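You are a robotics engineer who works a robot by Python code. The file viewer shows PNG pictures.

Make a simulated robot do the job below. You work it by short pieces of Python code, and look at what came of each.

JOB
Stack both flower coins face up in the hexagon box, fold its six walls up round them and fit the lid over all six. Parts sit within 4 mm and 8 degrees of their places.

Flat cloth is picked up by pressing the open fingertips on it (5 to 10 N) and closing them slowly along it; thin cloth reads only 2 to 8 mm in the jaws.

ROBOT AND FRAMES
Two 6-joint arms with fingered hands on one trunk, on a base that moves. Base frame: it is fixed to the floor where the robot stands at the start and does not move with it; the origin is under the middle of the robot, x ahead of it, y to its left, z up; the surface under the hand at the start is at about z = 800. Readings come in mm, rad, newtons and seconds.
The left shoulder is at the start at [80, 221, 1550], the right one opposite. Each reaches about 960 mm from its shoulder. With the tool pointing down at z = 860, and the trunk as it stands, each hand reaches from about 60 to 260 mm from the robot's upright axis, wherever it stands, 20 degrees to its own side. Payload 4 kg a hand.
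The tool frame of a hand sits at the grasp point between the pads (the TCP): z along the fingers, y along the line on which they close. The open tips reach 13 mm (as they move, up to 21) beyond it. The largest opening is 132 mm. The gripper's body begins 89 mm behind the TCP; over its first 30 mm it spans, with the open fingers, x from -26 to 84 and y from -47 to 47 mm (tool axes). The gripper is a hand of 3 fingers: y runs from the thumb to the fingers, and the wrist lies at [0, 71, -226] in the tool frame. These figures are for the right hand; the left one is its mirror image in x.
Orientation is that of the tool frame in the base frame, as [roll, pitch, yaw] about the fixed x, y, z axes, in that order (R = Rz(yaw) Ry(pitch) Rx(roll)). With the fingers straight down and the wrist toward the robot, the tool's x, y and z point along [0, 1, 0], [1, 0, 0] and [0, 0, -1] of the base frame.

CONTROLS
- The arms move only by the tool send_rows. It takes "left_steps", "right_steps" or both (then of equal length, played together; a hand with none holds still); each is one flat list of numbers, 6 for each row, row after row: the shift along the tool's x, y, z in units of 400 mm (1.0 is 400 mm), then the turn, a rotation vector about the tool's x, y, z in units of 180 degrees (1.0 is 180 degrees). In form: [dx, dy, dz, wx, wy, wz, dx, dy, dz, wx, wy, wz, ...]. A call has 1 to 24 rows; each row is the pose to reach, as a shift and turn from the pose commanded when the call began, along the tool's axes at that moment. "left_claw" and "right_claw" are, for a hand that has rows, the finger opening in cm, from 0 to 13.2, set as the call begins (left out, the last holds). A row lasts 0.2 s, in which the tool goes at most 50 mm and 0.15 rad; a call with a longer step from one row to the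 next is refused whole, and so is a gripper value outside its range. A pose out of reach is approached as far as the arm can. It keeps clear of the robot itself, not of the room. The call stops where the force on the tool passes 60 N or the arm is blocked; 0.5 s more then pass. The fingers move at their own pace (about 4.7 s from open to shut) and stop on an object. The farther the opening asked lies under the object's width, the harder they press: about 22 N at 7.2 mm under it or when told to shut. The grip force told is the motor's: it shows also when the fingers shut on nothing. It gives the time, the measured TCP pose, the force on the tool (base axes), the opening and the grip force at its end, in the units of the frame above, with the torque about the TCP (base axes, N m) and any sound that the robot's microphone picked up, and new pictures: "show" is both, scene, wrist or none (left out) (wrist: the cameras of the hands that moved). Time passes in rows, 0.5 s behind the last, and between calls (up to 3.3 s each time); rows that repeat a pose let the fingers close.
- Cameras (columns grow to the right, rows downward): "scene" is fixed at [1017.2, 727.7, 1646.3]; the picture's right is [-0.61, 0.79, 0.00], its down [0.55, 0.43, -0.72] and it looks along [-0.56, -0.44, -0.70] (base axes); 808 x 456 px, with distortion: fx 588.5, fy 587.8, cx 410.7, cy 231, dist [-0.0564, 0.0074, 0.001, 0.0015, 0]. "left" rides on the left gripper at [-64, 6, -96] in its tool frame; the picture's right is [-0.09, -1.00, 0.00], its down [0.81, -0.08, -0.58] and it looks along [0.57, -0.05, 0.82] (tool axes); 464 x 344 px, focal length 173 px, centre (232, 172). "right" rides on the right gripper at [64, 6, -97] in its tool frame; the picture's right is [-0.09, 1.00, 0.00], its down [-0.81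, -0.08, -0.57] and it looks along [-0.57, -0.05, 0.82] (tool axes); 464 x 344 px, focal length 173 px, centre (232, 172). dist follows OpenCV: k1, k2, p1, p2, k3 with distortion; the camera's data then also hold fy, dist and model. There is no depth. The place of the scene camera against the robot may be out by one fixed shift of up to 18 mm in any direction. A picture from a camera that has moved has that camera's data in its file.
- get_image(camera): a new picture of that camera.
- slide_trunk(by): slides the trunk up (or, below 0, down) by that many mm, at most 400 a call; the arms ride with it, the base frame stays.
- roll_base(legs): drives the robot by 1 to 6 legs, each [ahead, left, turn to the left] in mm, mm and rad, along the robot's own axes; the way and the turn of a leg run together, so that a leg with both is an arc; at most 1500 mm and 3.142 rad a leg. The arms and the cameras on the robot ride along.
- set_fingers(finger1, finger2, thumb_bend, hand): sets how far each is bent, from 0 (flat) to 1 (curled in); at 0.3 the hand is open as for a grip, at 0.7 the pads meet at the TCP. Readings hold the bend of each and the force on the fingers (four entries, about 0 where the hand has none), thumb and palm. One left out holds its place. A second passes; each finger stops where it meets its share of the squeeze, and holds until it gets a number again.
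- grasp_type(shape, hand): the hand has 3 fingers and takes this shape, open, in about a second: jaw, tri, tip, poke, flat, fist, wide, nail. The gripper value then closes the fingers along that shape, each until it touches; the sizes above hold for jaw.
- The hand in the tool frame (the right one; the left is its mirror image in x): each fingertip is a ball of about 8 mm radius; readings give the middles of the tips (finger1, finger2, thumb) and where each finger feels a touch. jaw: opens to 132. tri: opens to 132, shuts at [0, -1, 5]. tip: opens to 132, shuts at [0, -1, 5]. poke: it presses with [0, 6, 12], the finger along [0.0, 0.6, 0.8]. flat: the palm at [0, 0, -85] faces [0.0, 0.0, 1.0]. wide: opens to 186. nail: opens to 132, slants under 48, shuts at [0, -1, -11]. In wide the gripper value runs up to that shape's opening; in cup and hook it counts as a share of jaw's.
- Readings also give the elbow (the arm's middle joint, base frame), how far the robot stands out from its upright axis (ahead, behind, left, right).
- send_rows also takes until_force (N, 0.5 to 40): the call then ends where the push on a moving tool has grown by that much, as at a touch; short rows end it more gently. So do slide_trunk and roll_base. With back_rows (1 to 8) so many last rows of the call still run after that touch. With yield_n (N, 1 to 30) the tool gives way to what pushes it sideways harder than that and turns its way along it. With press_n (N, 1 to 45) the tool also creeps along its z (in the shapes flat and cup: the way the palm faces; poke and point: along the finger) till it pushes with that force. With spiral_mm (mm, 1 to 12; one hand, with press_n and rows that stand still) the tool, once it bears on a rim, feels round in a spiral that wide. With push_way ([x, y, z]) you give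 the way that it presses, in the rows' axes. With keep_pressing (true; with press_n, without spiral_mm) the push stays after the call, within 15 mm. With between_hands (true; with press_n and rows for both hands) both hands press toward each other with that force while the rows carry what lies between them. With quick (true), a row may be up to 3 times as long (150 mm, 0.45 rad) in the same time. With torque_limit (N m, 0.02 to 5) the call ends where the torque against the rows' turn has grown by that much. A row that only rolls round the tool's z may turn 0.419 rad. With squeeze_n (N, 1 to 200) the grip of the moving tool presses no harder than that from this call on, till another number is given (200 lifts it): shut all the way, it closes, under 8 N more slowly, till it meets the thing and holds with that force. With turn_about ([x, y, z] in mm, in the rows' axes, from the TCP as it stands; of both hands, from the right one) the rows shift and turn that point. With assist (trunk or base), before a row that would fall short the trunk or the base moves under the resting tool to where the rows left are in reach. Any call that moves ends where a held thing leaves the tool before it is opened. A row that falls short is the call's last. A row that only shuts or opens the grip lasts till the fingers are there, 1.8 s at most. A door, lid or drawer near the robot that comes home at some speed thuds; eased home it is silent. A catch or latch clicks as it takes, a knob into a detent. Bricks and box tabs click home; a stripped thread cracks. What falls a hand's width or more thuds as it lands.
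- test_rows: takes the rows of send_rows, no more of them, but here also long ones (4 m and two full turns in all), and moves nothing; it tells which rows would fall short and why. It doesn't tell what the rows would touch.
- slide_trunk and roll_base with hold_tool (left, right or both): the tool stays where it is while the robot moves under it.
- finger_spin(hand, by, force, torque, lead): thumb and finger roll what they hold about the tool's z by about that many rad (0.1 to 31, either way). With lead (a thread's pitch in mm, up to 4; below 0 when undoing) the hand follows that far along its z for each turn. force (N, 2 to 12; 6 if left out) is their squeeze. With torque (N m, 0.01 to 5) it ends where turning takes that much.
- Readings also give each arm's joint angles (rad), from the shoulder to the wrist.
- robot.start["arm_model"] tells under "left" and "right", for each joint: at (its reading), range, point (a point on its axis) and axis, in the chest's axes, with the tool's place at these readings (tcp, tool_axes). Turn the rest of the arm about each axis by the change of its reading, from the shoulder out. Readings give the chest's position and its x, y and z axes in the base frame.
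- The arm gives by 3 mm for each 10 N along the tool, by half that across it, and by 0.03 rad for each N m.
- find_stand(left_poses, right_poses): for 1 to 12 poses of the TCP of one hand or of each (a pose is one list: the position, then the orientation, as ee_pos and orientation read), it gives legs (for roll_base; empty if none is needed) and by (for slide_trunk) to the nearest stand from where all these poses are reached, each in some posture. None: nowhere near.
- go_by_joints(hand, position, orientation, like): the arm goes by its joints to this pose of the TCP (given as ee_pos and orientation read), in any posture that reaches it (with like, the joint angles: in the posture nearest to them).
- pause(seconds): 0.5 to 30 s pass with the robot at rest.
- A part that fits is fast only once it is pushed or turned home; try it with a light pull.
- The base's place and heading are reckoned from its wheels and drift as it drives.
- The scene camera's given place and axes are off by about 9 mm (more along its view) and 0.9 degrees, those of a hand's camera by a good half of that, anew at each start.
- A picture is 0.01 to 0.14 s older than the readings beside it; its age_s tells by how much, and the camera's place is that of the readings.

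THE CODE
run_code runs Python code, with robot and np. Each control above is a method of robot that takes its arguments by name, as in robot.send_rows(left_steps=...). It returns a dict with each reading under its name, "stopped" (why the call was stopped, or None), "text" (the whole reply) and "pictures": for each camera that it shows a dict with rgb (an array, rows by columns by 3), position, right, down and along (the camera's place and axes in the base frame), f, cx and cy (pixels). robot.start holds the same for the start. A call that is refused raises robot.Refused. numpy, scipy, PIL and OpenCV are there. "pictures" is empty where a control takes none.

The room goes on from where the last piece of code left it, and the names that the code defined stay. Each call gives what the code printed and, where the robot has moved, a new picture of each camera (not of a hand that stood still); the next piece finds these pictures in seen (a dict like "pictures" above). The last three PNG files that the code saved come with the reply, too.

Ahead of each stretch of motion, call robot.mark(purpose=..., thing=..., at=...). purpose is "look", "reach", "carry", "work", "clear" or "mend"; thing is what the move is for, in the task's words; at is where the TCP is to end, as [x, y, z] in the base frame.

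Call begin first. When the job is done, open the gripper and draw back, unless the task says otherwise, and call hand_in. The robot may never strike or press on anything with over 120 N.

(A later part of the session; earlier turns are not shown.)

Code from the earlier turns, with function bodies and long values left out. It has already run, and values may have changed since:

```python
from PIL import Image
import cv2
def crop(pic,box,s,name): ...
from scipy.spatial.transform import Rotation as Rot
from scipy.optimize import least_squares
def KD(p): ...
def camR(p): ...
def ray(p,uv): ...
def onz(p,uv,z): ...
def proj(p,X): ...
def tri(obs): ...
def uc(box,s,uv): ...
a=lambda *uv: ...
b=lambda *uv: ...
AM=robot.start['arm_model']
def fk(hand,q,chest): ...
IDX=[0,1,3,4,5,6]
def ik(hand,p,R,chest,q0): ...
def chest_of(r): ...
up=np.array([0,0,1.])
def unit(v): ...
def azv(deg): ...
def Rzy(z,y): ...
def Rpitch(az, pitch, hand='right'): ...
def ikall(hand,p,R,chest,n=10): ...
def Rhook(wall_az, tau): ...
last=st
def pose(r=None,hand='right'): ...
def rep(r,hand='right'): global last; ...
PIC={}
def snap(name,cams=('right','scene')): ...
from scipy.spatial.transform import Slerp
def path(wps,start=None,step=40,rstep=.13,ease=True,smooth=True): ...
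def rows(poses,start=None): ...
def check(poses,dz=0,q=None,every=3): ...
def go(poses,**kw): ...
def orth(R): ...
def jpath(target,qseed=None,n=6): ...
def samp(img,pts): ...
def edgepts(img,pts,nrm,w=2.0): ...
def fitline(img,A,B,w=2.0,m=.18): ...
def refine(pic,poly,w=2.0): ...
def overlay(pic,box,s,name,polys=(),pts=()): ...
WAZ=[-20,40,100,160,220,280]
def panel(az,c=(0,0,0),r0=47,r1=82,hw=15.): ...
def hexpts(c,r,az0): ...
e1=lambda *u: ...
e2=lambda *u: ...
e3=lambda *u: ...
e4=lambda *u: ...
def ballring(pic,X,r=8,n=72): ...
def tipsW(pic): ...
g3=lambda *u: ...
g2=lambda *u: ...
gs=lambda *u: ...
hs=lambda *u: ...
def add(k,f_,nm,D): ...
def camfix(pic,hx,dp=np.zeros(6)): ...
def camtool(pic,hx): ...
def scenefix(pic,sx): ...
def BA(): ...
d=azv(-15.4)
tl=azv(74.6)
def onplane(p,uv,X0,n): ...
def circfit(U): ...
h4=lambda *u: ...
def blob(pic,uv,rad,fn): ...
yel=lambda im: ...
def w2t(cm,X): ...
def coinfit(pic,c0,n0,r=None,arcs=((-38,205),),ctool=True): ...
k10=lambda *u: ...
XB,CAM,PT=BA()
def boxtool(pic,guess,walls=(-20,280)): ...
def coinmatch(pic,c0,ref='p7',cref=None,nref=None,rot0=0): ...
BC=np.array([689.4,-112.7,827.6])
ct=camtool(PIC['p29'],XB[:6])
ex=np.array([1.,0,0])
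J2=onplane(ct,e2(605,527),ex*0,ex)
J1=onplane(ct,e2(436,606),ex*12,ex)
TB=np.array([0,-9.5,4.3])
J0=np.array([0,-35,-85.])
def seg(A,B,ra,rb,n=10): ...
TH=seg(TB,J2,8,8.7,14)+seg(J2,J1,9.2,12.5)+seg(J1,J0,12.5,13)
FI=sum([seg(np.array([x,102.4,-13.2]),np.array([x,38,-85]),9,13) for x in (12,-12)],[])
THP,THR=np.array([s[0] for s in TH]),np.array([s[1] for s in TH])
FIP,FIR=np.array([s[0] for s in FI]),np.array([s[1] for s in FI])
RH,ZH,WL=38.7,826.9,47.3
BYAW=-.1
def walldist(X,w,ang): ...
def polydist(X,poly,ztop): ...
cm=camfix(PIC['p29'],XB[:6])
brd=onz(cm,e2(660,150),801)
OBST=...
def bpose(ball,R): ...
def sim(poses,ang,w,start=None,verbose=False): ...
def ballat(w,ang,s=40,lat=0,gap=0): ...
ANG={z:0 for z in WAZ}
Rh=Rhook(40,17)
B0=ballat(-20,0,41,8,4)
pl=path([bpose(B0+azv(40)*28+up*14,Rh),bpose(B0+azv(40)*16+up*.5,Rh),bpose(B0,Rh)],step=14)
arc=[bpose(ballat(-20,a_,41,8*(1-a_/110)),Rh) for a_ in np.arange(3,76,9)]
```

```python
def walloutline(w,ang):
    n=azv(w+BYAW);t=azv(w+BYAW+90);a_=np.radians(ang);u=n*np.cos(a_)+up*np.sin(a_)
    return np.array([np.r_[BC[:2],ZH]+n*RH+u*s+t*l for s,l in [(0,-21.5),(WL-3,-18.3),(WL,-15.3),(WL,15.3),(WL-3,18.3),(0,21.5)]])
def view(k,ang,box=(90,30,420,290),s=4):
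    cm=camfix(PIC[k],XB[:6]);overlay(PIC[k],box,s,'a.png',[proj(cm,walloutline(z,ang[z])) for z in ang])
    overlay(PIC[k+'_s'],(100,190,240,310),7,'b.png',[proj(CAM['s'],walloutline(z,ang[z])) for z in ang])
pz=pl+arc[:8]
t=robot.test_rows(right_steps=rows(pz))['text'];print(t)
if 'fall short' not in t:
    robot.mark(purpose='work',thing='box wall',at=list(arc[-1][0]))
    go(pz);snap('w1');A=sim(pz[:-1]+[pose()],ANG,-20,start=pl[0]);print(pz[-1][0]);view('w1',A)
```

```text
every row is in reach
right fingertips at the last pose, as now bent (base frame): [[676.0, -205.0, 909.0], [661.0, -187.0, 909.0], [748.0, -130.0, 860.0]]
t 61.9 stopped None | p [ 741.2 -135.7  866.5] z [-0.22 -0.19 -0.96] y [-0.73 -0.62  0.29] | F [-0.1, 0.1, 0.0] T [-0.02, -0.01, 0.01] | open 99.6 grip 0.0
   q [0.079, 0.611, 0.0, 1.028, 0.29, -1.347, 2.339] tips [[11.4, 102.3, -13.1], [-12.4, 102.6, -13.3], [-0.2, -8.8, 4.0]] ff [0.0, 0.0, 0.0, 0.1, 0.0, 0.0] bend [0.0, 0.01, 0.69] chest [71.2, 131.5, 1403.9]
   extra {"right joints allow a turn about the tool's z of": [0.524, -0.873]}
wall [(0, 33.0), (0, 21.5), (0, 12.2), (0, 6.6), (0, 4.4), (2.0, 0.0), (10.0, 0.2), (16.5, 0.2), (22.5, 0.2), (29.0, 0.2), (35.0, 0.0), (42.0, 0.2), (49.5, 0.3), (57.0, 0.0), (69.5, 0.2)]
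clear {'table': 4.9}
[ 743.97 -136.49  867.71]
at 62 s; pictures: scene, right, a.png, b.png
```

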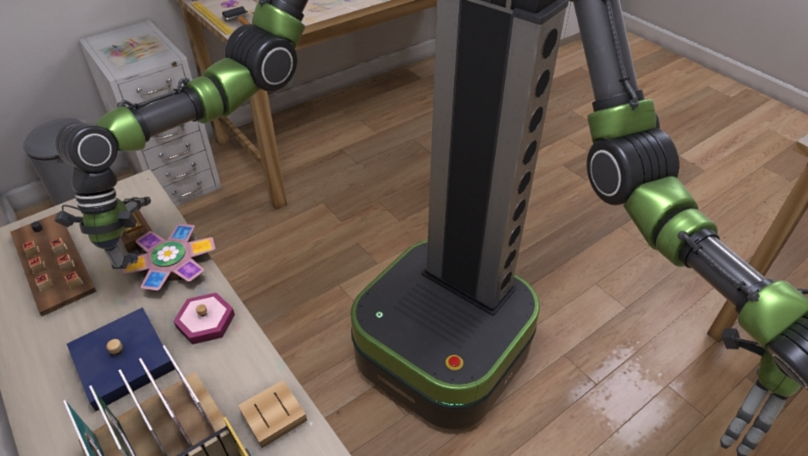

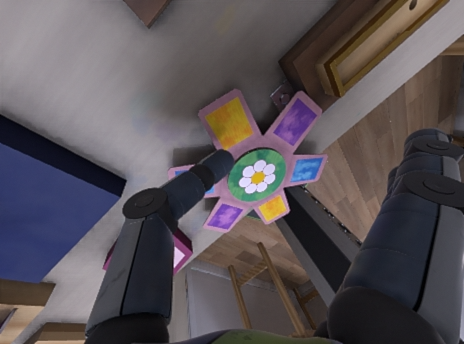

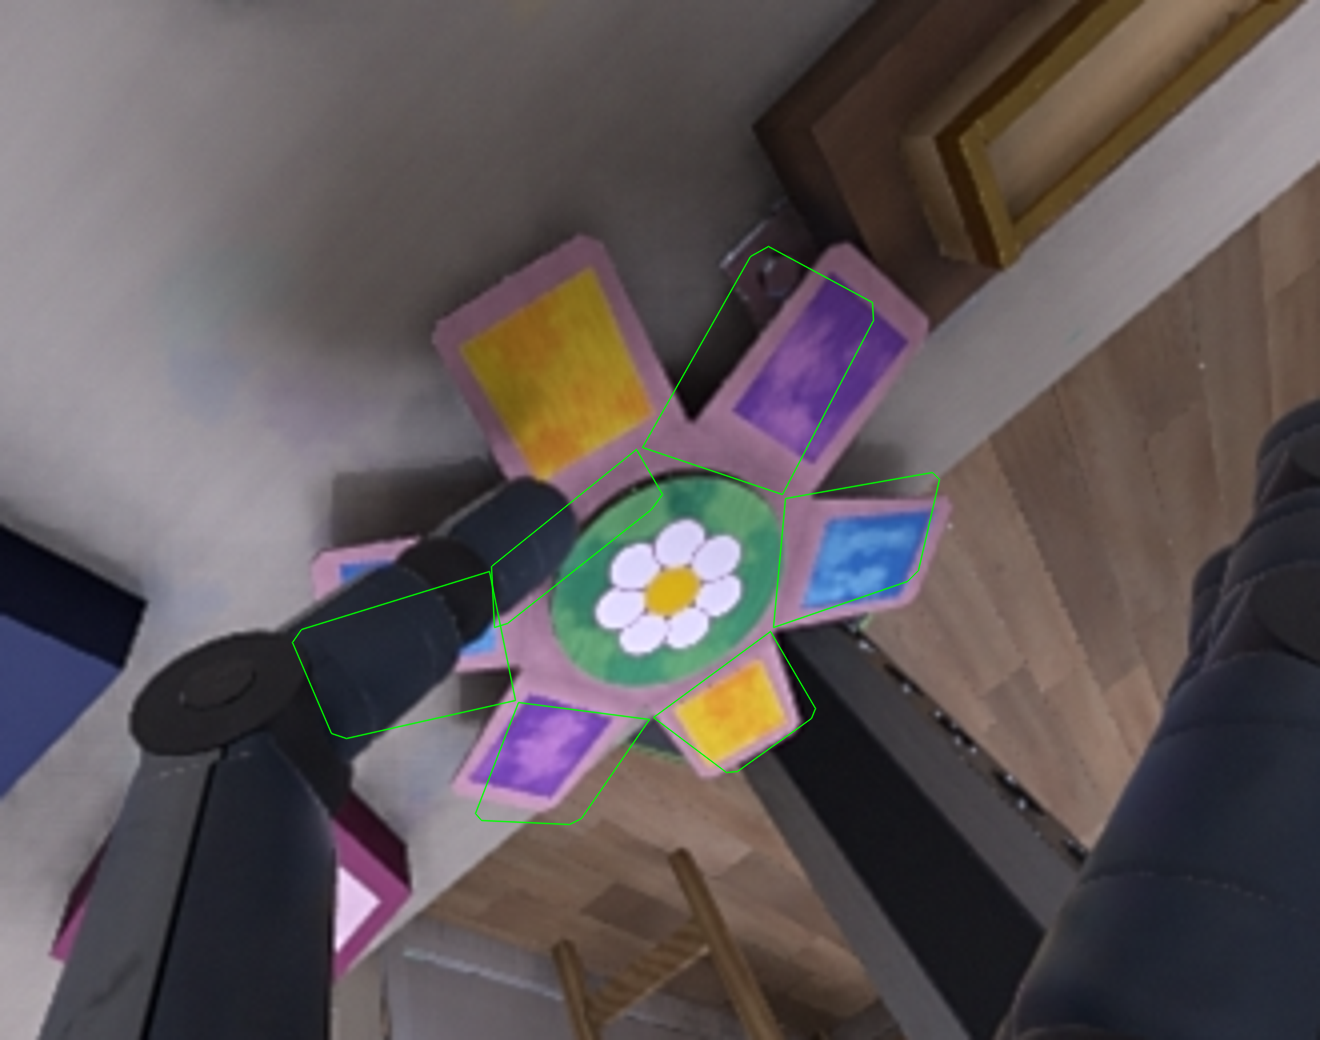

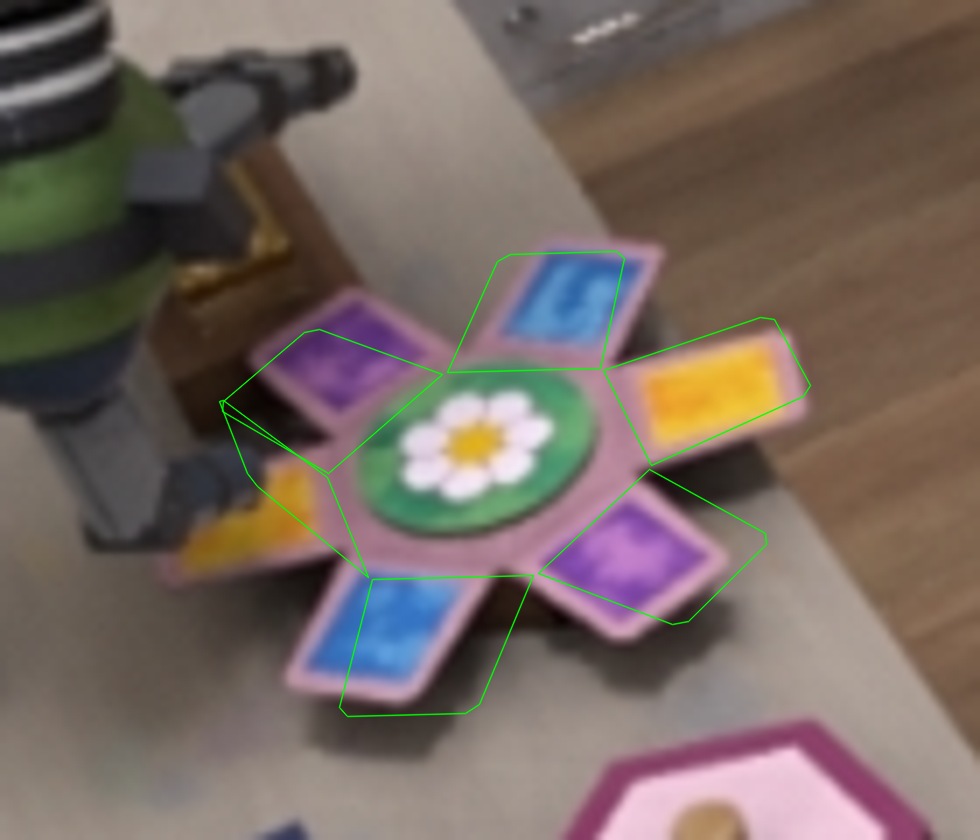

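```python
PR0,PR1,PHW=XB[16:19]
def panel3(w,ang,c,yaw):
    n=azv(w+yaw);t=azv(w+yaw+90);a_=np.radians(ang);u=n*np.cos(a_)+up*np.sin(a_);m=n*np.sin(a_)-up*np.cos(a_)
    return np.array([np.array(c)-up*.7+n*RH+u*(r-RH)+t*l-m*.7 for r,l in [(PR0,-PHW),(PR1,-PHW),(PR1,PHW),(PR0,PHW)]])
def boxfit(k,c,yaw,ang,walls,free=(),w=2.5,iters=3):
    cm=camfix(PIC[k],XB[:6]);ang=dict(ang);x=np.r_[c,yaw,[ang[z] for z in free]]
    def pr(x):
        A=dict(ang);A.update(zip(free,x[4:]));return [proj(cm,panel3(z,A[z],x[:3],x[3])) for z in walls]
    for it in range(iters):
        U=np.vstack([refine(PIC[k],u,w if it==0 else 1.5) for u in pr(x)])
        s=least_squares(lambda x:np.r_[(np.vstack(pr(x))-U).ravel()/.3,(x[2]-827.6)/.7],x,loss='soft_l1');x=s.x
    ang.update(zip(free,x[4:]));print('box',x,'rms',round(s.fun.std(),2));return x[:3],x[3],ang
kk=lambda *u:uc((90,30),4,u);cm=camfix(PIC['w1'],XB[:6])
cs={280:kk(818,368),220:kk(868,560),160:kk(733,713),100:kk(541,745)}
s=least_squares(lambda x:np.concatenate([proj(cm,np.r_[x[:2],827.6]+62.5*azv(z+x[2]))[0]-u for z,u in cs.items()]),[689,-112,-5]);print(s.x)
A=dict(ANG);A[-20]=least_squares(lambda a_:(proj(cm,panel3(-20,a_[0],np.r_[s.x[:2],827.6],s.x[2]))[1:3]-[kk(593,268),kk(459,350)]).ravel(),[10]).x[0]
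BC,BYAW,ANG=boxfit('w1',np.r_[s.x[:2],827.6],s.x[2],A,(-20,280,220,160,100),(-20,))
print('coin',onz(cm,blob(PIC['w1'],kk(672,592),10,yel),BC[2]+4.4)-BC)
view('w1',ANG);crop(PIC['w1_s'],(130,250,200,305),14,'c.png')
```

```text
[ 689.47 -120.37   -9.44]
box [ 687.6  -119.47  826.41   -9.87    0.74] rms 0.56
coin [ 0.33 -0.39  4.4 ]
at 62 s; pictures: a.png, b.png, c.png
```

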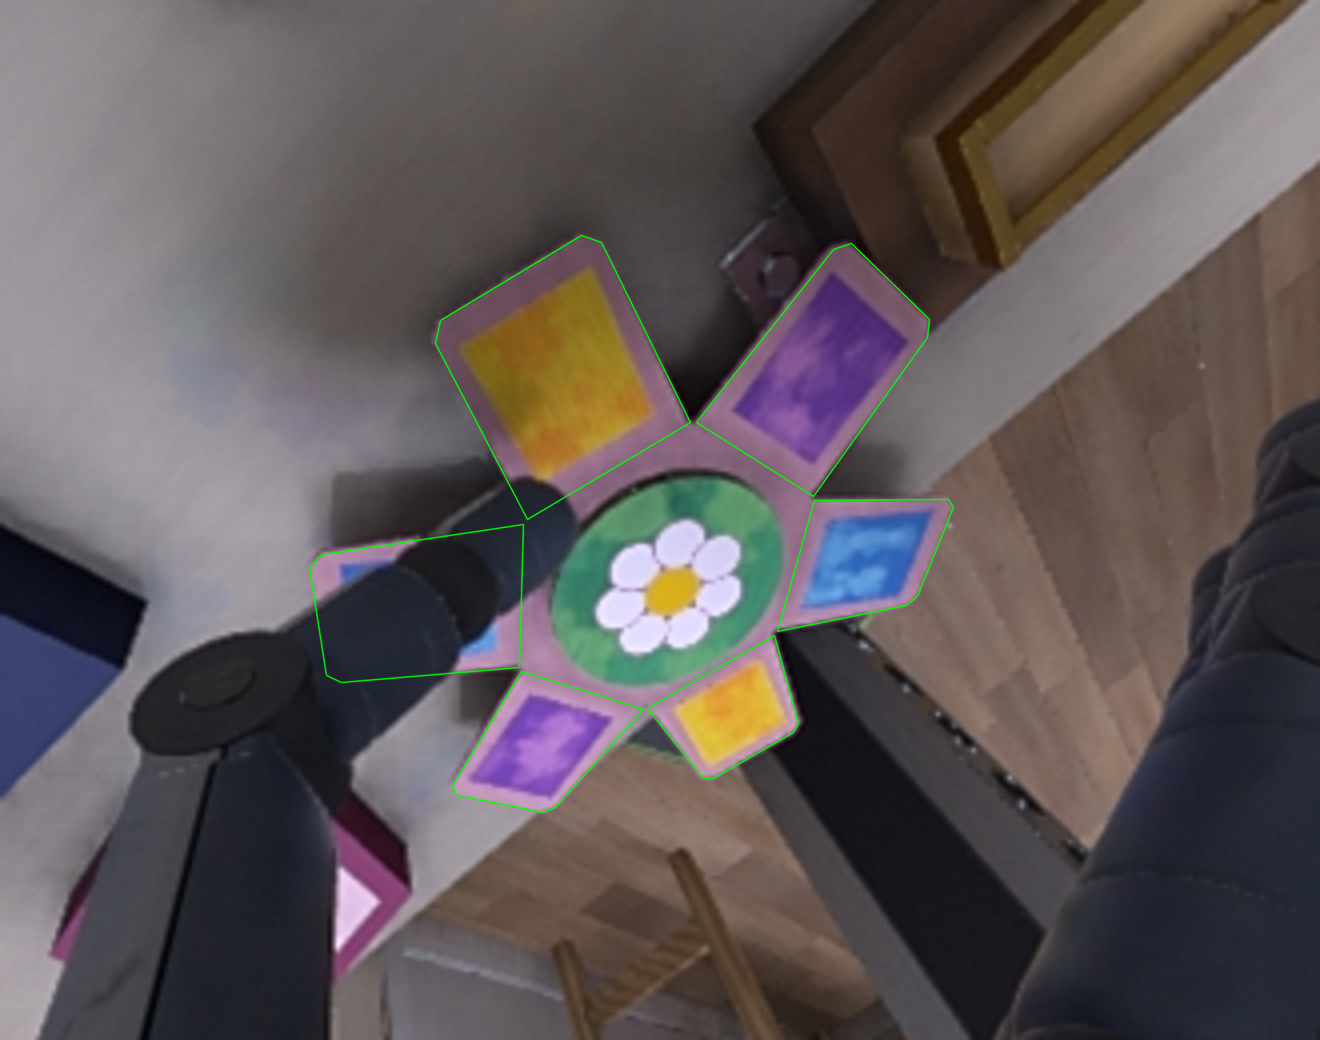

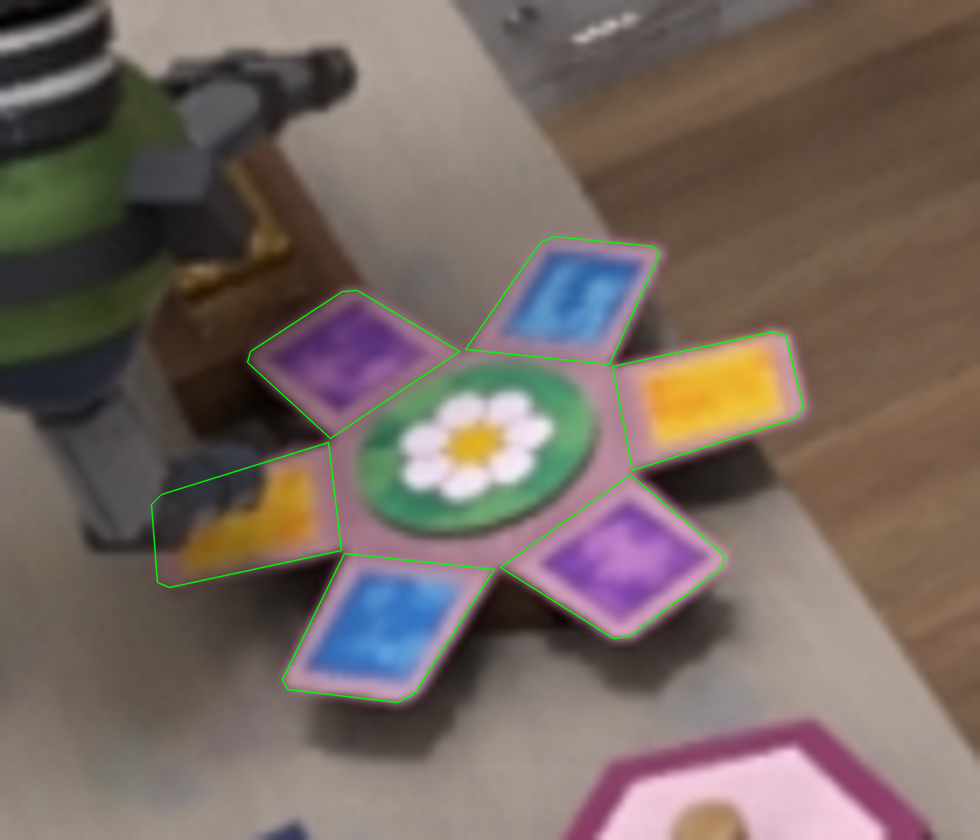

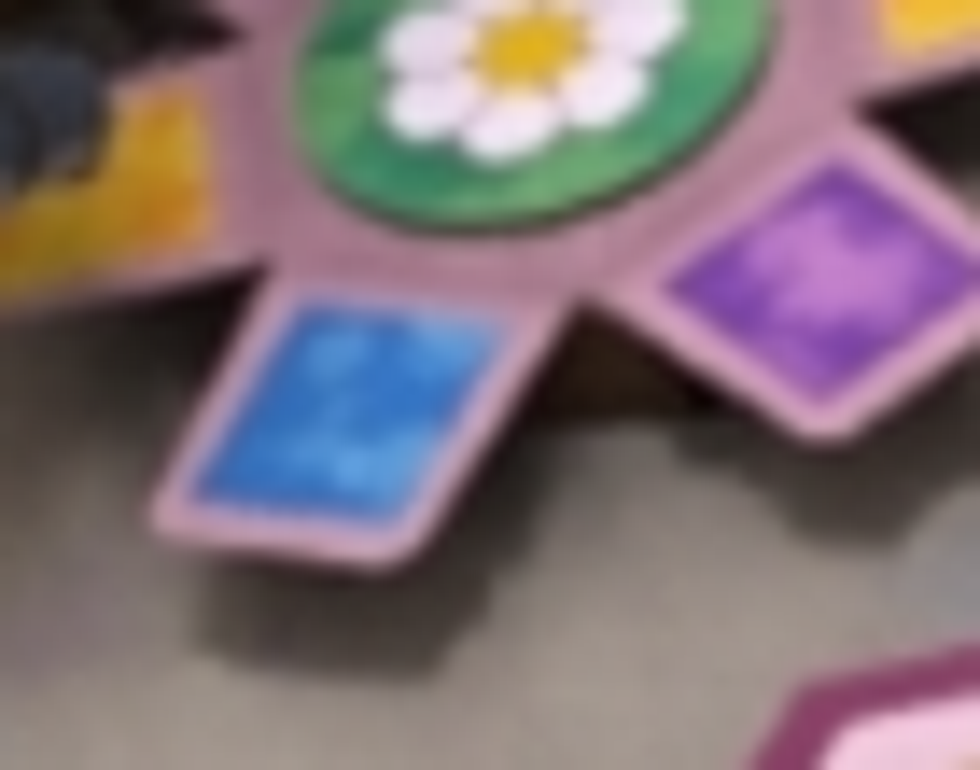

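```python
def enh(im,box,s,g=.45):
    x=im[box[1]:box[3],box[0]:box[2]].astype(np.float32)/255;x=cv2.resize(x,None,fx=s,fy=s,interpolation=cv2.INTER_CUBIC);return (np.clip(x*1.6,0,1)**g*255).astype(np.uint8)
bef=np.mean([PIC[k+'_s']['rgb'] for k in ('p3','p4','p5','p6','p7','p8','p13','p14','p15','p16')],0)
aft=np.mean([robot.get_image(camera='scene')['pictures']['scene']['rgb'] for i in range(6)],0)
bx=(120,220,220,305)
Image.fromarray(np.hstack([enh(bef,bx,8,.7),enh(aft,bx,8,.7)])).save('a.png')
Image.fromarray(np.hstack([enh(PIC['p29']['rgb'],(200,100,360,240),5,.7),enh(PIC['w1']['rgb'],(170,95,330,235),5,.7)])).save('b.png')
for u in (175,178,181): print(u,bef[270:286,u].mean(1).round(),aft[270:286,u].mean(1).round())
print(onz(CAM['s'],(178,279.6),801.3)-[689.4,-112.7,0],onz(CAM['s'],(174,280),801.3)-[689.4,-112.7,0])
```

```text
175 [171. 161. 140. 119.  89.  66.  37.  18.  13.  17.  36.  47.  50.  52.  52.  55.] [171. 175. 153.  98.  44.  30.  32.  29.  26.  33.  68.  95. 100. 102. 107. 112.]
178 [163. 161. 107.  43.  18.  19.  19.  16.  14.  23.  52.  69.  78.  85.  91.  96.] [118. 142. 175. 183. 166. 101.  36.  19.  23.  27.  46.  59.  75.  93. 109. 117.]
181 [175. 186. 181. 126.  50.   9.   9.  12.  21.  37.  49.  60.  84.  97. 106. 110.] [126. 123. 120. 138. 168. 181. 154.  90.  33.  26.  42.  44.  51.  75. 101. 116.]
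[ 15.75  36.81 801.3 ] [ 21.1   31.57 801.3 ]
at 62 s; pictures: a.png, b.png
```

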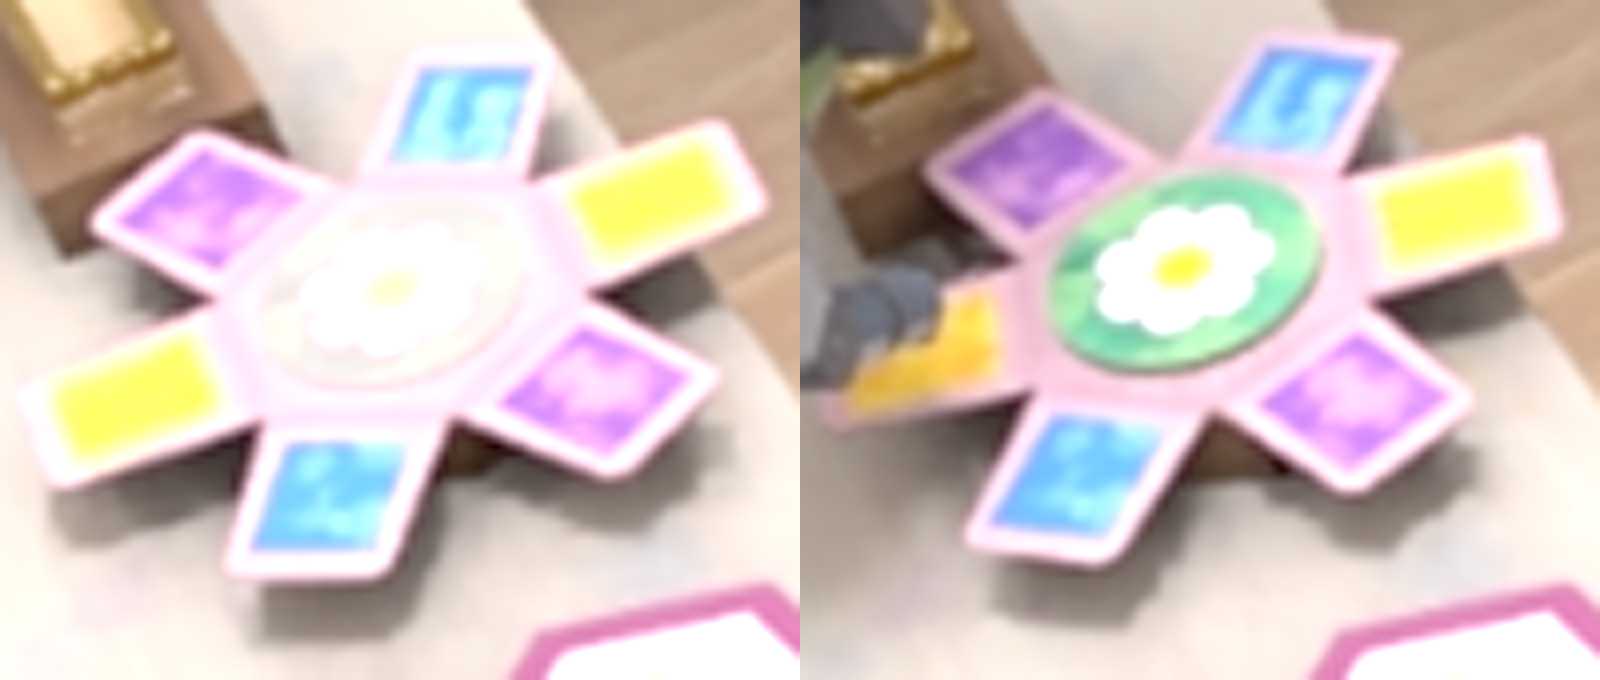

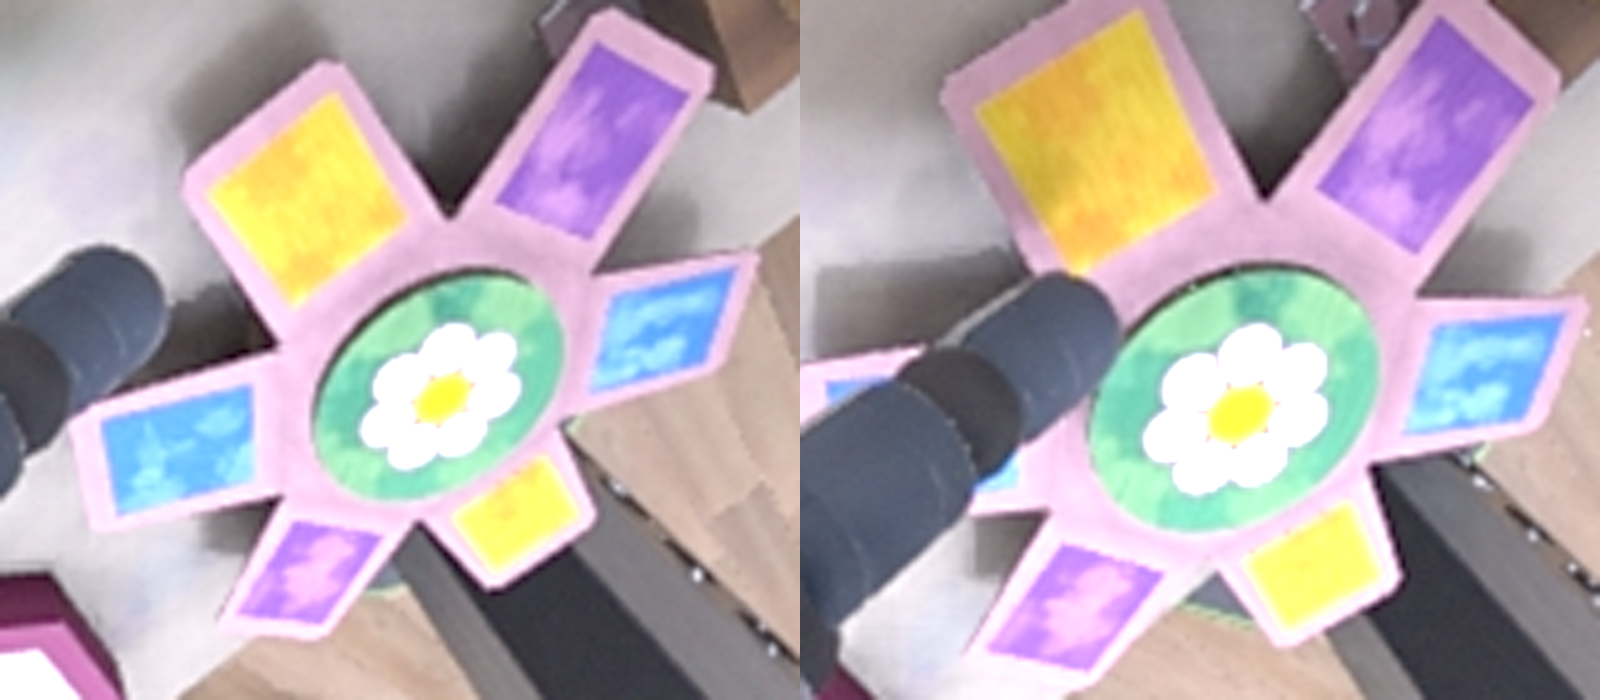

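```python
def rv(ax,a_): return Rot.from_rotvec(np.array(ax,float)/np.linalg.norm(ax)*a_).as_matrix()
def sang(ax,u,v):
    ax=unit(ax);u=u-ax*(ax@u);v=v-ax*(ax@v);return np.arctan2(ax@np.cross(u,v),u@v)
wrap=lambda x:(x+np.pi)%(2*np.pi)-np.pi
def aik(hand,p,R,ch,flip=False):
    m=AM[hand];Pt=np.array(m['point']);Ax=np.array(m['axis']);at=np.array(m['at']);TA=orth(np.array(m['tool_axes']).T);rg=np.array(m['range'])
    pc=ch[1].T@(p-ch[0]);Rc=ch[1].T@R;W=pc+Rc@TA.T@(Pt[5]-m['tcp']);S=Pt[1]
    l1=np.linalg.norm(Pt[3]-S);l2=np.linalg.norm(Pt[5]-Pt[3]);D=np.linalg.norm(W-S)
    el=lambda D:np.arccos(np.clip((D*D-l1*l1-l2*l2)/(2*l1*l2),-1,1))
    d3=el(D)-el(np.linalg.norm(Pt[5]-S));R3=rv(Ax[3],d3);W3=Pt[3]+R3@(Pt[5]-Pt[3])
    d0=sang(Ax[0],W3-S,W-S);R0_=rv(Ax[0],d0);d1=sang(Ax[1],W3-S,R0_.T@(W-S));R1=rv(Ax[1],d1)
    Rw=(R0_@R1@R3).T@Rc@TA.T;t6=Rw@Ax[6];b0=np.arccos(unit(Ax[4])@unit(Ax[6]));b1=np.arccos(np.clip(unit(Ax[4])@unit(t6),-1,1))
    d5=(b1+b0) if flip else (b0-b1);R5=rv(Ax[5],d5);d4=sang(Ax[4],R5@Ax[6],t6);R4=rv(Ax[4],d4);d6=sang(Ax[6],Ax[5],(R4@R5).T@Rw@Ax[5])
    q=wrap(at+[d0,d1,0,d3,d4,d5,d6]);mg=np.minimum(q-rg[:,0],rg[:,1]-q)[IDX].min();mg=min(mg,(l1+l2-4-D)/100)
    return q,mg,ch[0]+ch[1]@(S+R0_@R1@(Pt[3]-S)),ch[0]+ch[1]@W
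print(aik('right',*pose(),chest_of(last)),last['right_joint angles']);print(aik('left',*pose(hand='left'),chest_of(last)),last['left_joint angles'])
ct=camtool(PIC['p1'],XB[:6])
print('thumb .3',onplane(ct,(124,180),ex*0,ex),onplane(ct,(101,218),ex*12,ex),'.45',onplane(ct,e2(442,548),ex*0,ex),onplane(ct,e2(272,665),ex*12,ex))
print('finger .3',onplane(ct,(367,140),ex*21,ex),onplane(ct,(396,178),ex*24,ex),'0',onplane(ct,e2(1312,440),ex*21,ex),onplane(ct,e2(1315,565),ex*24,ex))
def body(hand):
    s=1 if hand=='right' else -1
    L=[([0,y,-111],30) for y in (-18,0,18)]+[([0,3,-140],32),([0,15,-160],33),([0,40,-189],42),([0,71,-226],55),([68*s,6,-106],22),([44*s,3,-112],12),([-36*s,0,-110],15)]
    return np.array([l[0] for l in L],float),np.array([l[1] for l in L],float)
for k,nm,bx in (('p3','a.png',(280,190,470,400)),('p2','b.png',(170,40,340,290))):
    p,R=PIC[k]['tcp'];Bp,Br=body('right');overlay(PIC[k+'_s'],bx,4,nm,[ballring(CAM['s'],p+R@x,r_) for x,r_ in zip(Bp,Br)])
```

```text
(array([ 0.07,  0.63,  0.  ,  0.99,  0.29, -1.33,  2.34]), np.float64(0.5039148029945636), array([ 396.54, -110.85, 1123.12]), array([ 739.03, -137.17, 1102.98])) [0.079, 0.611, 0.0, 1.028, 0.29, -1.347, 2.339]
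(array([ 1.04,  0.58,  0.  ,  1.05, -0.64, -1.96, -1.19]), np.float64(0.048460612487384536), array([ 269.33,  554.84, 1112.21]), array([ 445.22,  850.2 , 1096.43])) [1.04, 0.571, 0.0, 1.08, -0.644, -1.967, -1.199]
thumb .3 [  0.   -74.17  -9.03] [ 12.   -55.2  -52.13] .45 [  0.   -56.42 -13.6 ] [ 12.   -58.86 -53.56]
finger .3 [ 21.    65.77 -21.45] [ 24.    54.03 -54.22] 0 [ 21.    87.72 -32.35] [ 24.    61.56 -60.01]
at 62 s; pictures: a.png, b.png
```

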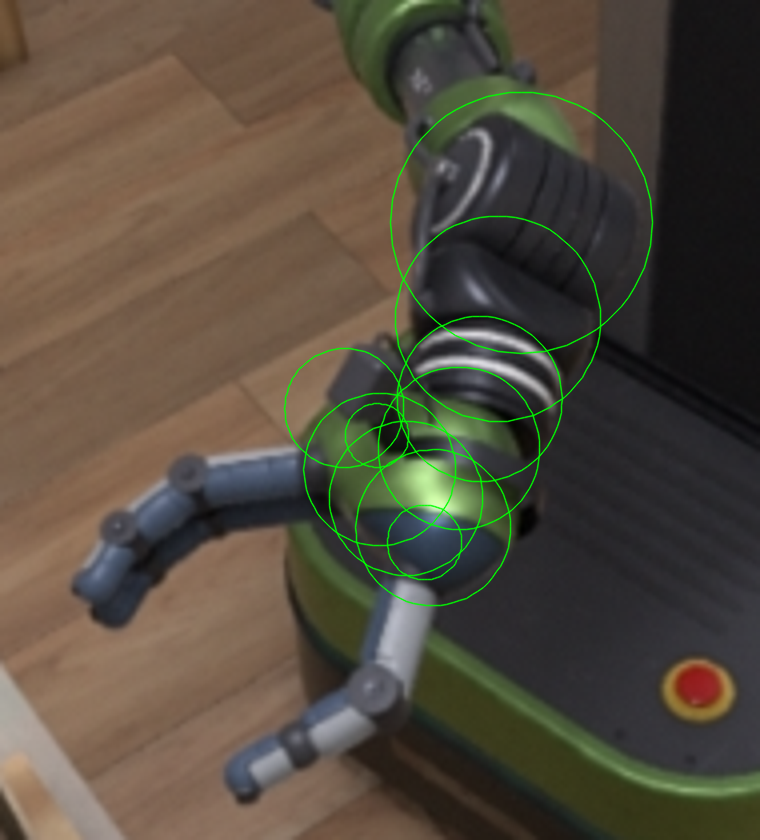

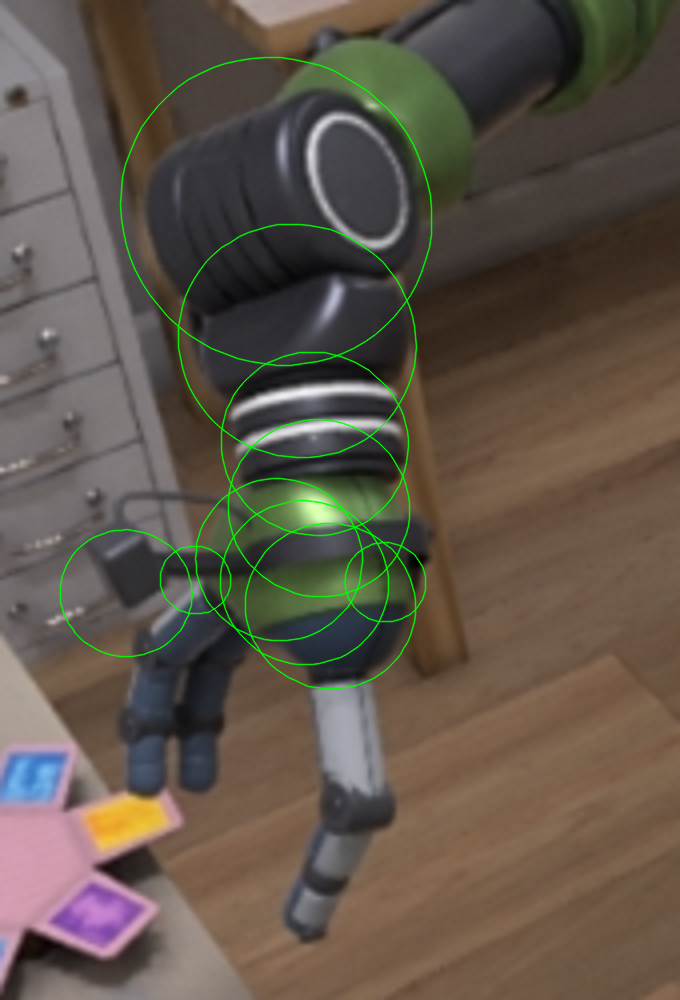

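```python
import time
def handmodel(hand,thumb,fing):
    T={.3:[(-75,4),(-69,-15),(-55,-52),(-35,-88)],.7:[(-9.5,4.3),(-21.8,-10.6),(-39.7,-44.2),(-35,-88)]}[thumb]
    F={.3:[(74,5),(67,-21),(54,-54),(33,-92)],0:[(102.4,-13.2),(87.7,-32.4),(61.6,-60),(33,-92)]}[fing]
    T=[np.array([0,*t]) for t in T];L=seg(T[0],T[1],8,8.7,6)+seg(T[1],T[2],9.2,13,7)+seg(T[2],T[3],13,13,5)
    for x in (12,-12):
        G=[np.array([x,*t]) for t in F];L+=seg(G[0],G[1],9,10,3)+seg(G[1],G[2],10,12,3)+seg(G[2],G[3],12,12,3)
    Bp,Br=body(hand);return np.vstack([[l[0] for l in L],Bp]),np.r_[[l[1] for l in L],Br],T[0]
RM=handmodel('right',.7,0);LM=handmodel('left',.3,.3)
OBST['blueknob']=(hexpts([876,-1,0],13,0),856);OBST['cards']=([(830,125),(1000,80),(1040,230),(870,275)],960)
def polydist(X,poly,ztop):
    A=np.array(poly,float)[:,:2];Bv=np.roll(A,-1,0)-A;D=X[:,None,:2]-A;t=np.clip((D*Bv).sum(2)/(Bv*Bv).sum(1),0,1)
    dh=np.linalg.norm(D-t[...,None]*Bv,axis=2).min(1);cr=Bv[:,0]*D[...,1]-Bv[:,1]*D[...,0];ins=(cr>0).all(1)|(cr<0).all(1)
    return np.hypot(np.where(ins,0,dh),np.maximum(X[:,2]-ztop,0))
def armspheres(hand,M,p,R,ch,flip=False):
    q,mg,E,W=aik(hand,p,R,ch,flip);t=np.linspace(.12,1,8)[:,None]
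    return np.vstack([M[0]@R.T+p,W+(E-W)*t]),np.r_[M[1],[42]*6,50,60],q,mg
def Rthumb(phi,s,rho):
    R=Rhook(phi,s-39.5);return rv(R@[0,np.sin(.69),np.cos(.69)],np.radians(rho))@R
def Rhold(psi,tau,lean=0): return rv(azv(psi),np.radians(lean))@Rhook(psi+180,tau)
BC=np.array([688.0,-119.6,827.3]);ZH=826.6
def evalwall(w,R,ch,LX,LR,state,flip=False,s_=38):
    Xs=[];mgs=[]
    for a_,g in ((0,4),(45,0),(97,0)):
        p,_=bpose(ballat(w,a_,s_,0,g),R);X,r_,q,mg=armspheres('right',RM,p,R,ch,flip);Xs.append(X);mgs.append(mg)
        if mg<.02: return -99,None
    own=min((walldist(X[6:],w,a_)-r_[6:]).min() for X,a_ in zip(Xs,(0,45,97)))
    X=np.vstack(Xs);r_=np.tile(r_,3);big=np.where(r_>13.5,8,0)
    D=dict(own=own,ik=min(mgs),left=(np.linalg.norm(X[:,None]-LX,axis=2)-r_[:,None]-LR).min(),table=(X[:,2]-801.3-r_-big)[r_>9].min(),
       obst=min((polydist(X,*v)-r_-big).min() for v in OBST.values()),walls=min((walldist(X,z,a_)-r_-big).min() for z in state if z!=w for a_ in state[z]))
    return min(D['ik']*60,D['left']/3,D['table'],D['obst'],D['walls'],D['own']+7),(D,q)
cp,cR=chest_of(last);hb=BC+up*12.4;t0=time.time()
for dx,dy,zc in [(0,0,1330),(100,-100,1330),(100,-200,1330),(100,-200,1400)]:
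    ch=(np.array([cp[0]+dx,cp[1]+dy,zc]),cR);print(dx,dy,zc)
    for psi in (60,80,100,120):
        R=Rhold(psi,14);q,mg,_,_=aik('left',hb-R@LM[2],R,ch);print('   ',psi,q,round(mg,2))
```

```text
0 0 1330
    60 [-0.59  1.15  0.    0.21  0.46 -1.35  1.54] -0.25
    80 [-0.6   1.01  0.    0.48  0.42 -1.31  1.93] 0.02
    100 [-0.63  0.85  0.    0.78  0.32 -1.31  2.35] 0.25
    120 [-0.67  0.78  0.    0.92  0.17 -1.28  2.75] 0.25
100 -100 1330
    60 [-0.55  0.55  0.    1.32  0.47 -1.83  1.73] 0.17
    80 [-0.56  0.47  0.    1.46  0.42 -1.73  2.07] 0.27
    100 [-0.59  0.4   0.    1.56  0.32 -1.64  2.41] 0.37
    120 [-0.64  0.36  0.    1.63  0.18 -1.57  2.77] 0.23
100 -200 1330
    60 [-0.38  0.43  0.    1.53  0.49 -1.98  1.62] 0.03
    80 [-0.38  0.35  0.    1.65  0.46 -1.86  1.95] 0.14
    100 [-0.41  0.28  0.    1.75  0.38 -1.75  2.28] 0.25
    120 [-0.45  0.23  0.    1.82  0.25 -1.66  2.62] 0.34
100 -200 1400
    60 [-0.38  0.39  0.    1.37  0.46 -1.81  1.53] 0.2
    80 [-0.38  0.31  0.    1.5   0.45 -1.69  1.86] 0.32
    100 [-0.41  0.23  0.    1.6   0.37 -1.57  2.21] 0.43
    120 [-0.45  0.18  0.    1.68  0.25 -1.47  2.57] 0.43
at 62 s; pictures: none, as the robot has not moved
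```

```python
def scan(dx,dy,zc,psi,tau,lean=0,walls=WAZ,top=1):
    ch=(np.array([cp[0]+dx,cp[1]+dy,zc]),cR);RL=Rhold(psi,tau,lean);LX,LR,qL,mgL=armspheres('left',LM,hb-RL@LM[2],RL,ch)
    print('== stand',dx,dy,zc,'hold',psi,tau,lean,'mg',round(mgL,2),'wallclear',round(min((walldist(LX,z,100)-LR).min() for z in WAZ),1))
    for w in walls:
        res=[]
        for dl in (-105,-90,-70,-45,-20,20,45,70,90,105):
            for s in (58,70):
                for rho in (0,45,90,135):
                    for fl in (False,):
                        rr=rho*(-1 if dl<0 else 1)*SG
                        sc,D=evalwall(w,Rthumb(w+BYAW+dl,s,rr),ch,LX,LR,{z:(0,92) for z in WAZ},fl,34 if w==280 else 38)
                        if D: res.append((round(sc,1),dl,s,rr,{k:round(float(v),2 if k=='ik' else 0) for k,v in D[0].items()},D[1]))
        res.sort(key=lambda r:-r[0])
        for r_ in res[:top]: print('  ',w,*r_)
R=Rthumb(270,70,90);print(R[:,1]);SG=-1 if R[0,1]>0 else 1
t0=time.time();scan(100,-60,1330,90,12,top=3);print(time.time()-t0)
scan(150,-60,1330,90,12,top=2)
scan(150,0,1280,90,12,top=2)
```

```text
[ 0.77  0.6  -0.22]
== stand 100 -60 1330 hold 90 12 0 mg 0.4 wallclear 14.4
   -20 0.5 45 58 0 {'own': -7.0, 'ik': 0.08, 'left': 3.0, 'table': 14.0, 'obst': 24.0, 'walls': 1.0} [-0.02  0.32  0.    1.72  0.09 -1.68  2.92]
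   -20 -1.9 45 70 0 {'own': -3.0, 'ik': 0.07, 'left': -6.0, 'table': 10.0, 'obst': 22.0, 'walls': 8.0} [-0.05  0.44  0.    1.52  0.04 -1.8   2.93]
   -20 -2.4 70 58 0 {'own': -8.0, 'ik': 0.26, 'left': -7.0, 'table': 14.0, 'obst': 15.0, 'walls': 6.0} [-0.02  0.32  0.    1.72  0.24 -1.74  2.54]
   40 -7.8 -105 70 0 {'own': -9.0, 'ik': 0.04, 'left': -21.0, 'table': 10.0, 'obst': 40.0, 'walls': -8.0} [-0.02  0.36  0.    1.66 -0.17 -1.97 -1.89]
   40 -8.5 -90 70 0 {'own': -6.0, 'ik': 0.09, 'left': -26.0, 'table': 10.0, 'obst': 43.0, 'walls': -2.0} [-0.03  0.38  0.    1.61 -0.15 -1.91 -2.13]
   40 -8.8 -45 70 0 {'own': -3.0, 'ik': 0.18, 'left': -26.0, 'table': 10.0, 'obst': 30.0, 'walls': 8.0} [-0.08  0.45  0.    1.52 -0.06 -1.81 -2.82]
   100 -13.8 -90 70 45 {'own': -6.0, 'ik': 0.08, 'left': -41.0, 'table': 10.0, 'obst': 4.0, 'walls': -1.0} [-0.41  0.5   0.    1.26 -0.79 -1.92 -2.74]
   100 -14.8 -90 58 45 {'own': -8.0, 'ik': 0.15, 'left': -44.0, 'table': 14.0, 'obst': 15.0, 'walls': 1.0} [-0.44  0.4   0.    1.45 -0.85 -1.86 -2.65]
   100 -15.0 -105 58 45 {'own': -8.0, 'ik': 0.02, 'left': -45.0, 'table': 14.0, 'obst': 22.0, 'walls': -3.0} [-0.39  0.48  0.    1.32 -0.84 -1.98 -2.47]
   160 1.0 -20 70 45 {'own': -0.0, 'ik': 0.31, 'left': 3.0, 'table': 10.0, 'obst': 52.0, 'walls': 16.0} [-0.05 -0.33  0.    2.26  0.51 -1.34  1.17]
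   160 0.6 -20 58 45 {'own': -3.0, 'ik': 0.33, 'left': 2.0, 'table': 14.0, 'obst': 34.0, 'walls': 9.0} [ 0.07 -0.25  0.    2.22  0.69 -1.52  1.23]
   160 -0.4 -45 58 45 {'own': -7.0, 'ik': 0.3, 'left': -1.0, 'table': 14.0, 'obst': 74.0, 'walls': 13.0} [-0.17 -0.29  0.    2.26  0.3  -1.21  1.78]
   220 4.7 20 70 -45 {'own': -0.0, 'ik': 0.31, 'left': 14.0, 'table': 10.0, 'obst': 54.0, 'walls': 16.0} [-0.21 -0.31  0.    2.25 -0.63 -1.47 -0.97]
   220 4.2 45 70 -45 {'own': -3.0, 'ik': 0.3, 'left': 26.0, 'table': 10.0, 'obst': 47.0, 'walls': 13.0} [ 0.07 -0.34  0.    2.26 -0.21 -1.18 -1.6 ]
   220 3.7 20 58 -45 {'own': -3.0, 'ik': 0.35, 'left': 15.0, 'table': 14.0, 'obst': 54.0, 'walls': 9.0} [-0.3  -0.22  0.    2.2  -0.78 -1.66 -1.09]
   280 0.7 70 70 0 {'own': -6.0, 'ik': 0.08, 'left': 18.0, 'table': 10.0, 'obst': 1.0, 'walls': 6.0} [ 0.05  0.34  0.    1.67 -0.05 -1.85 -2.87]
   280 -1.3 70 58 0 {'own': -8.0, 'ik': 0.1, 'left': 17.0, 'table': 14.0, 'obst': 2.0, 'walls': 6.0} [ 0.02  0.23  0.    1.85 -0.12 -1.72 -2.86]
   280 -1.4 90 58 -45 {'own': -8.0, 'ik': 0.21, 'left': 28.0, 'table': 14.0, 'obst': 5.0, 'walls': -0.0} [ 0.32  0.34  0.    1.53  0.84 -1.79  2.74]
0.5491304397583008
== stand 150 -60 1330 hold 90 12 0 mg 0.36 wallclear 14.4
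   -20 0.5 45 58 0 {'own': -7.0, 'ik': 0.07, 'left': 3.0, 'table': 14.0, 'obst': 24.0, 'walls': 1.0} [-0.03  0.2   0.    1.9   0.09 -1.73  2.93]
   -20 -1.9 45 70 0 {'own': -3.0, 'ik': 0.06, 'left': -6.0, 'table': 10.0, 'obst': 22.0, 'walls': 8.0} [-0.05  0.32  0.    1.72  0.04 -1.87  2.94]
   40 -8.5 -90 70 0 {'own': -6.0, 'ik': 0.03, 'left': -26.0, 'table': 10.0, 'obst': 43.0, 'walls': -2.0} [-0.03  0.26  0.    1.8  -0.16 -1.97 -2.14]
   40 -9.8 -45 70 0 {'own': -3.0, 'ik': 0.13, 'left': -29.0, 'table': 10.0, 'obst': 30.0, 'walls': 8.0} [-0.09  0.32  0.    1.71 -0.06 -1.88 -2.82]
   100 -15.5 -90 58 45 {'own': -8.0, 'ik': 0.08, 'left': -47.0, 'table': 14.0, 'obst': 15.0, 'walls': 1.0} [-0.49  0.28  0.    1.63 -0.87 -1.93 -2.67]
   100 -17.3 -70 58 45 {'own': -8.0, 'ik': 0.11, 'left': -52.0, 'table': 14.0, 'obst': 17.0, 'walls': 6.0} [-0.55  0.16  0.    1.78 -0.83 -1.75 -2.89]
   160 1.0 -20 70 45 {'own': -0.0, 'ik': 0.21, 'left': 3.0, 'table': 10.0, 'obst': 52.0, 'walls': 16.0} [-0.06 -0.48  0.    2.36  0.51 -1.29  1.15]
   160 0.6 -20 58 45 {'own': -3.0, 'ik': 0.23, 'left': 2.0, 'table': 14.0, 'obst': 34.0, 'walls': 9.0} [ 0.08 -0.39  0.    2.33  0.7  -1.5   1.2 ]
   220 4.7 20 70 -45 {'own': -0.0, 'ik': 0.22, 'left': 14.0, 'table': 10.0, 'obst': 54.0, 'walls': 16.0} [-0.26 -0.46  0.    2.34 -0.66 -1.46 -0.9 ]
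   220 4.2 45 70 -45 {'own': -3.0, 'ik': 0.21, 'left': 26.0, 'table': 10.0, 'obst': 47.0, 'walls': 13.0} [ 0.09 -0.49  0.    2.36 -0.2  -1.13 -1.6 ]
   280 0.7 70 70 0 {'own': -6.0, 'ik': 0.07, 'left': 18.0, 'table': 10.0, 'obst': 1.0, 'walls': 6.0} [ 0.06  0.22  0.    1.84 -0.05 -1.9  -2.88]
   280 -1.3 70 58 0 {'own': -8.0, 'ik': 0.09, 'left': 17.0, 'table': 14.0, 'obst': 2.0, 'walls': 6.0} [ 0.02  0.1   0.    2.01 -0.12 -1.75 -2.86]
== stand 150 0 1280 hold 90 12 0 mg 0.33 wallclear 14.4
   -20 0.5 45 58 0 {'own': -7.0, 'ik': 0.13, 'left': 3.0, 'table': 14.0, 'obst': 24.0, 'walls': 1.0} [ 0.11  0.27  0.    1.96  0.14 -1.88  2.83]
   -20 -2.4 70 58 0 {'own': -8.0, 'ik': 0.05, 'left': -7.0, 'table': 14.0, 'obst': 15.0, 'walls': 6.0} [ 0.12  0.27  0.    1.96  0.29 -1.95  2.47]
   40 -16.7 20 58 0 {'own': -3.0, 'ik': 0.03, 'left': -50.0, 'table': 14.0, 'obst': 11.0, 'walls': -9.0} [ 0.02  0.26  0.    1.97  0.32 -1.97  2.41]
   40 -17.2 -45 58 0 {'own': -7.0, 'ik': 0.06, 'left': -52.0, 'table': 14.0, 'obst': 31.0, 'walls': 1.0} [ 0.01  0.26  0.    1.97 -0.09 -1.87 -2.94]
   100 -14.7 -90 58 45 {'own': -8.0, 'ik': 0.05, 'left': -44.0, 'table': 14.0, 'obst': 15.0, 'walls': 1.0} [-0.37  0.26  0.    1.81 -0.9  -1.95 -2.88]
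   100 -14.9 -20 58 45 {'own': -3.0, 'ik': 0.25, 'left': -45.0, 'table': 14.0, 'obst': 15.0, 'walls': 9.0} [-0.34 -0.18  0.    2.32 -0.28 -1.37  2.5 ]
   160 1.0 -20 70 45 {'own': -0.0, 'ik': 0.09, 'left': 3.0, 'table': 10.0, 'obst': 52.0, 'walls': 16.0} [ 0.24 -0.41  0.    2.47  0.65 -1.59  1.01]
   160 0.6 -20 58 45 {'own': -3.0, 'ik': 0.12, 'left': 2.0, 'table': 14.0, 'obst': 34.0, 'walls': 9.0} [ 0.34 -0.3   0.    2.42  0.81 -1.79  1.16]
   220 4.7 20 70 -45 {'own': -0.0, 'ik': 0.08, 'left': 14.0, 'table': 10.0, 'obst': 54.0, 'walls': 16.0} [ 0.04 -0.43  0.    2.48 -0.5  -1.45 -1.22]
   220 4.2 45 70 -45 {'own': -3.0, 'ik': 0.11, 'left': 26.0, 'table': 10.0, 'obst': 47.0, 'walls': 13.0} [ 0.38 -0.4   0.    2.46  0.02 -1.29 -1.91]
   280 -5.2 45 58 0 {'own': -8.0, 'ik': 0.08, 'left': 4.0, 'table': 14.0, 'obst': -5.0, 'walls': -0.0} [ 0.17  0.19  0.    2.07 -0.23 -1.93 -2.65]
   280 -5.6 105 58 0 {'own': -8.0, 'ik': 0.1, 'left': -7.0, 'table': 14.0, 'obst': 5.0, 'walls': -6.0} [ 0.18  0.19  0.    2.07  0.17 -1.91  2.78]
at 62 s; pictures: none, as the robot has not moved
```

```python
def setmodel(M):
    global THP,THR,FIP,FIR,TB
    THP,THR,FIP,FIR,TB=M[0][:18],M[1][:18],M[0][18:],M[1][18:],M[2]
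setmodel(handmodel('right',.3,.3));ANG={z:0 for z in WAZ}
Rh=Rhook(42,17);n=azv(-30);t_=azv(60)
b1=BC+n*76-t_*33;b1[2]=823;b2=b1+azv(66)*30
p,R=pose();print('thumb after opening',p+R@TB)
pl=path([bpose(b1+up*26,Rh),bpose(b1+up*2,Rh),bpose(b1+azv(66)*3,Rh)],step=18)+[bpose(b1+azv(66)*s,Rh) for s in (8,14,20,26,30)]
sim(pl[:-5],ANG,None);check(pl,every=4)
t=robot.test_rows(right_steps=rows(pl))['text'];print(t)
```

```text
thumb after opening [795.31 -90.26 841.04]
wall []
clear {'table': 13.7, -20: 2.5}
0 [ 733.43 -149.17  868.28] [ 0.1   0.6   0.    1.04  0.29 -1.36  2.32] 0.0
4 [ 690.58 -223.51  874.53] [ 0.24  0.51  0.    1.22  0.33 -1.49  2.19] 0.0
8 [ 686.11 -230.65  848.75] [ 0.25  0.5   0.    1.16  0.34 -1.44  2.15] 0.0
12 [ 695.46 -209.64  848.75] [ 0.21  0.51  0.    1.14  0.33 -1.42  2.18] 0.0
13 [ 697.09 -205.98  848.75] [ 0.2   0.51  0.    1.13  0.33 -1.41  2.19] 0.0
every row is in reach
right fingertips at the last pose, as now bent (base frame): [[634.0, -277.0, 891.0], [618.0, -260.0, 891.0], [702.0, -200.0, 842.0]]
at 62 s; pictures: scene
```

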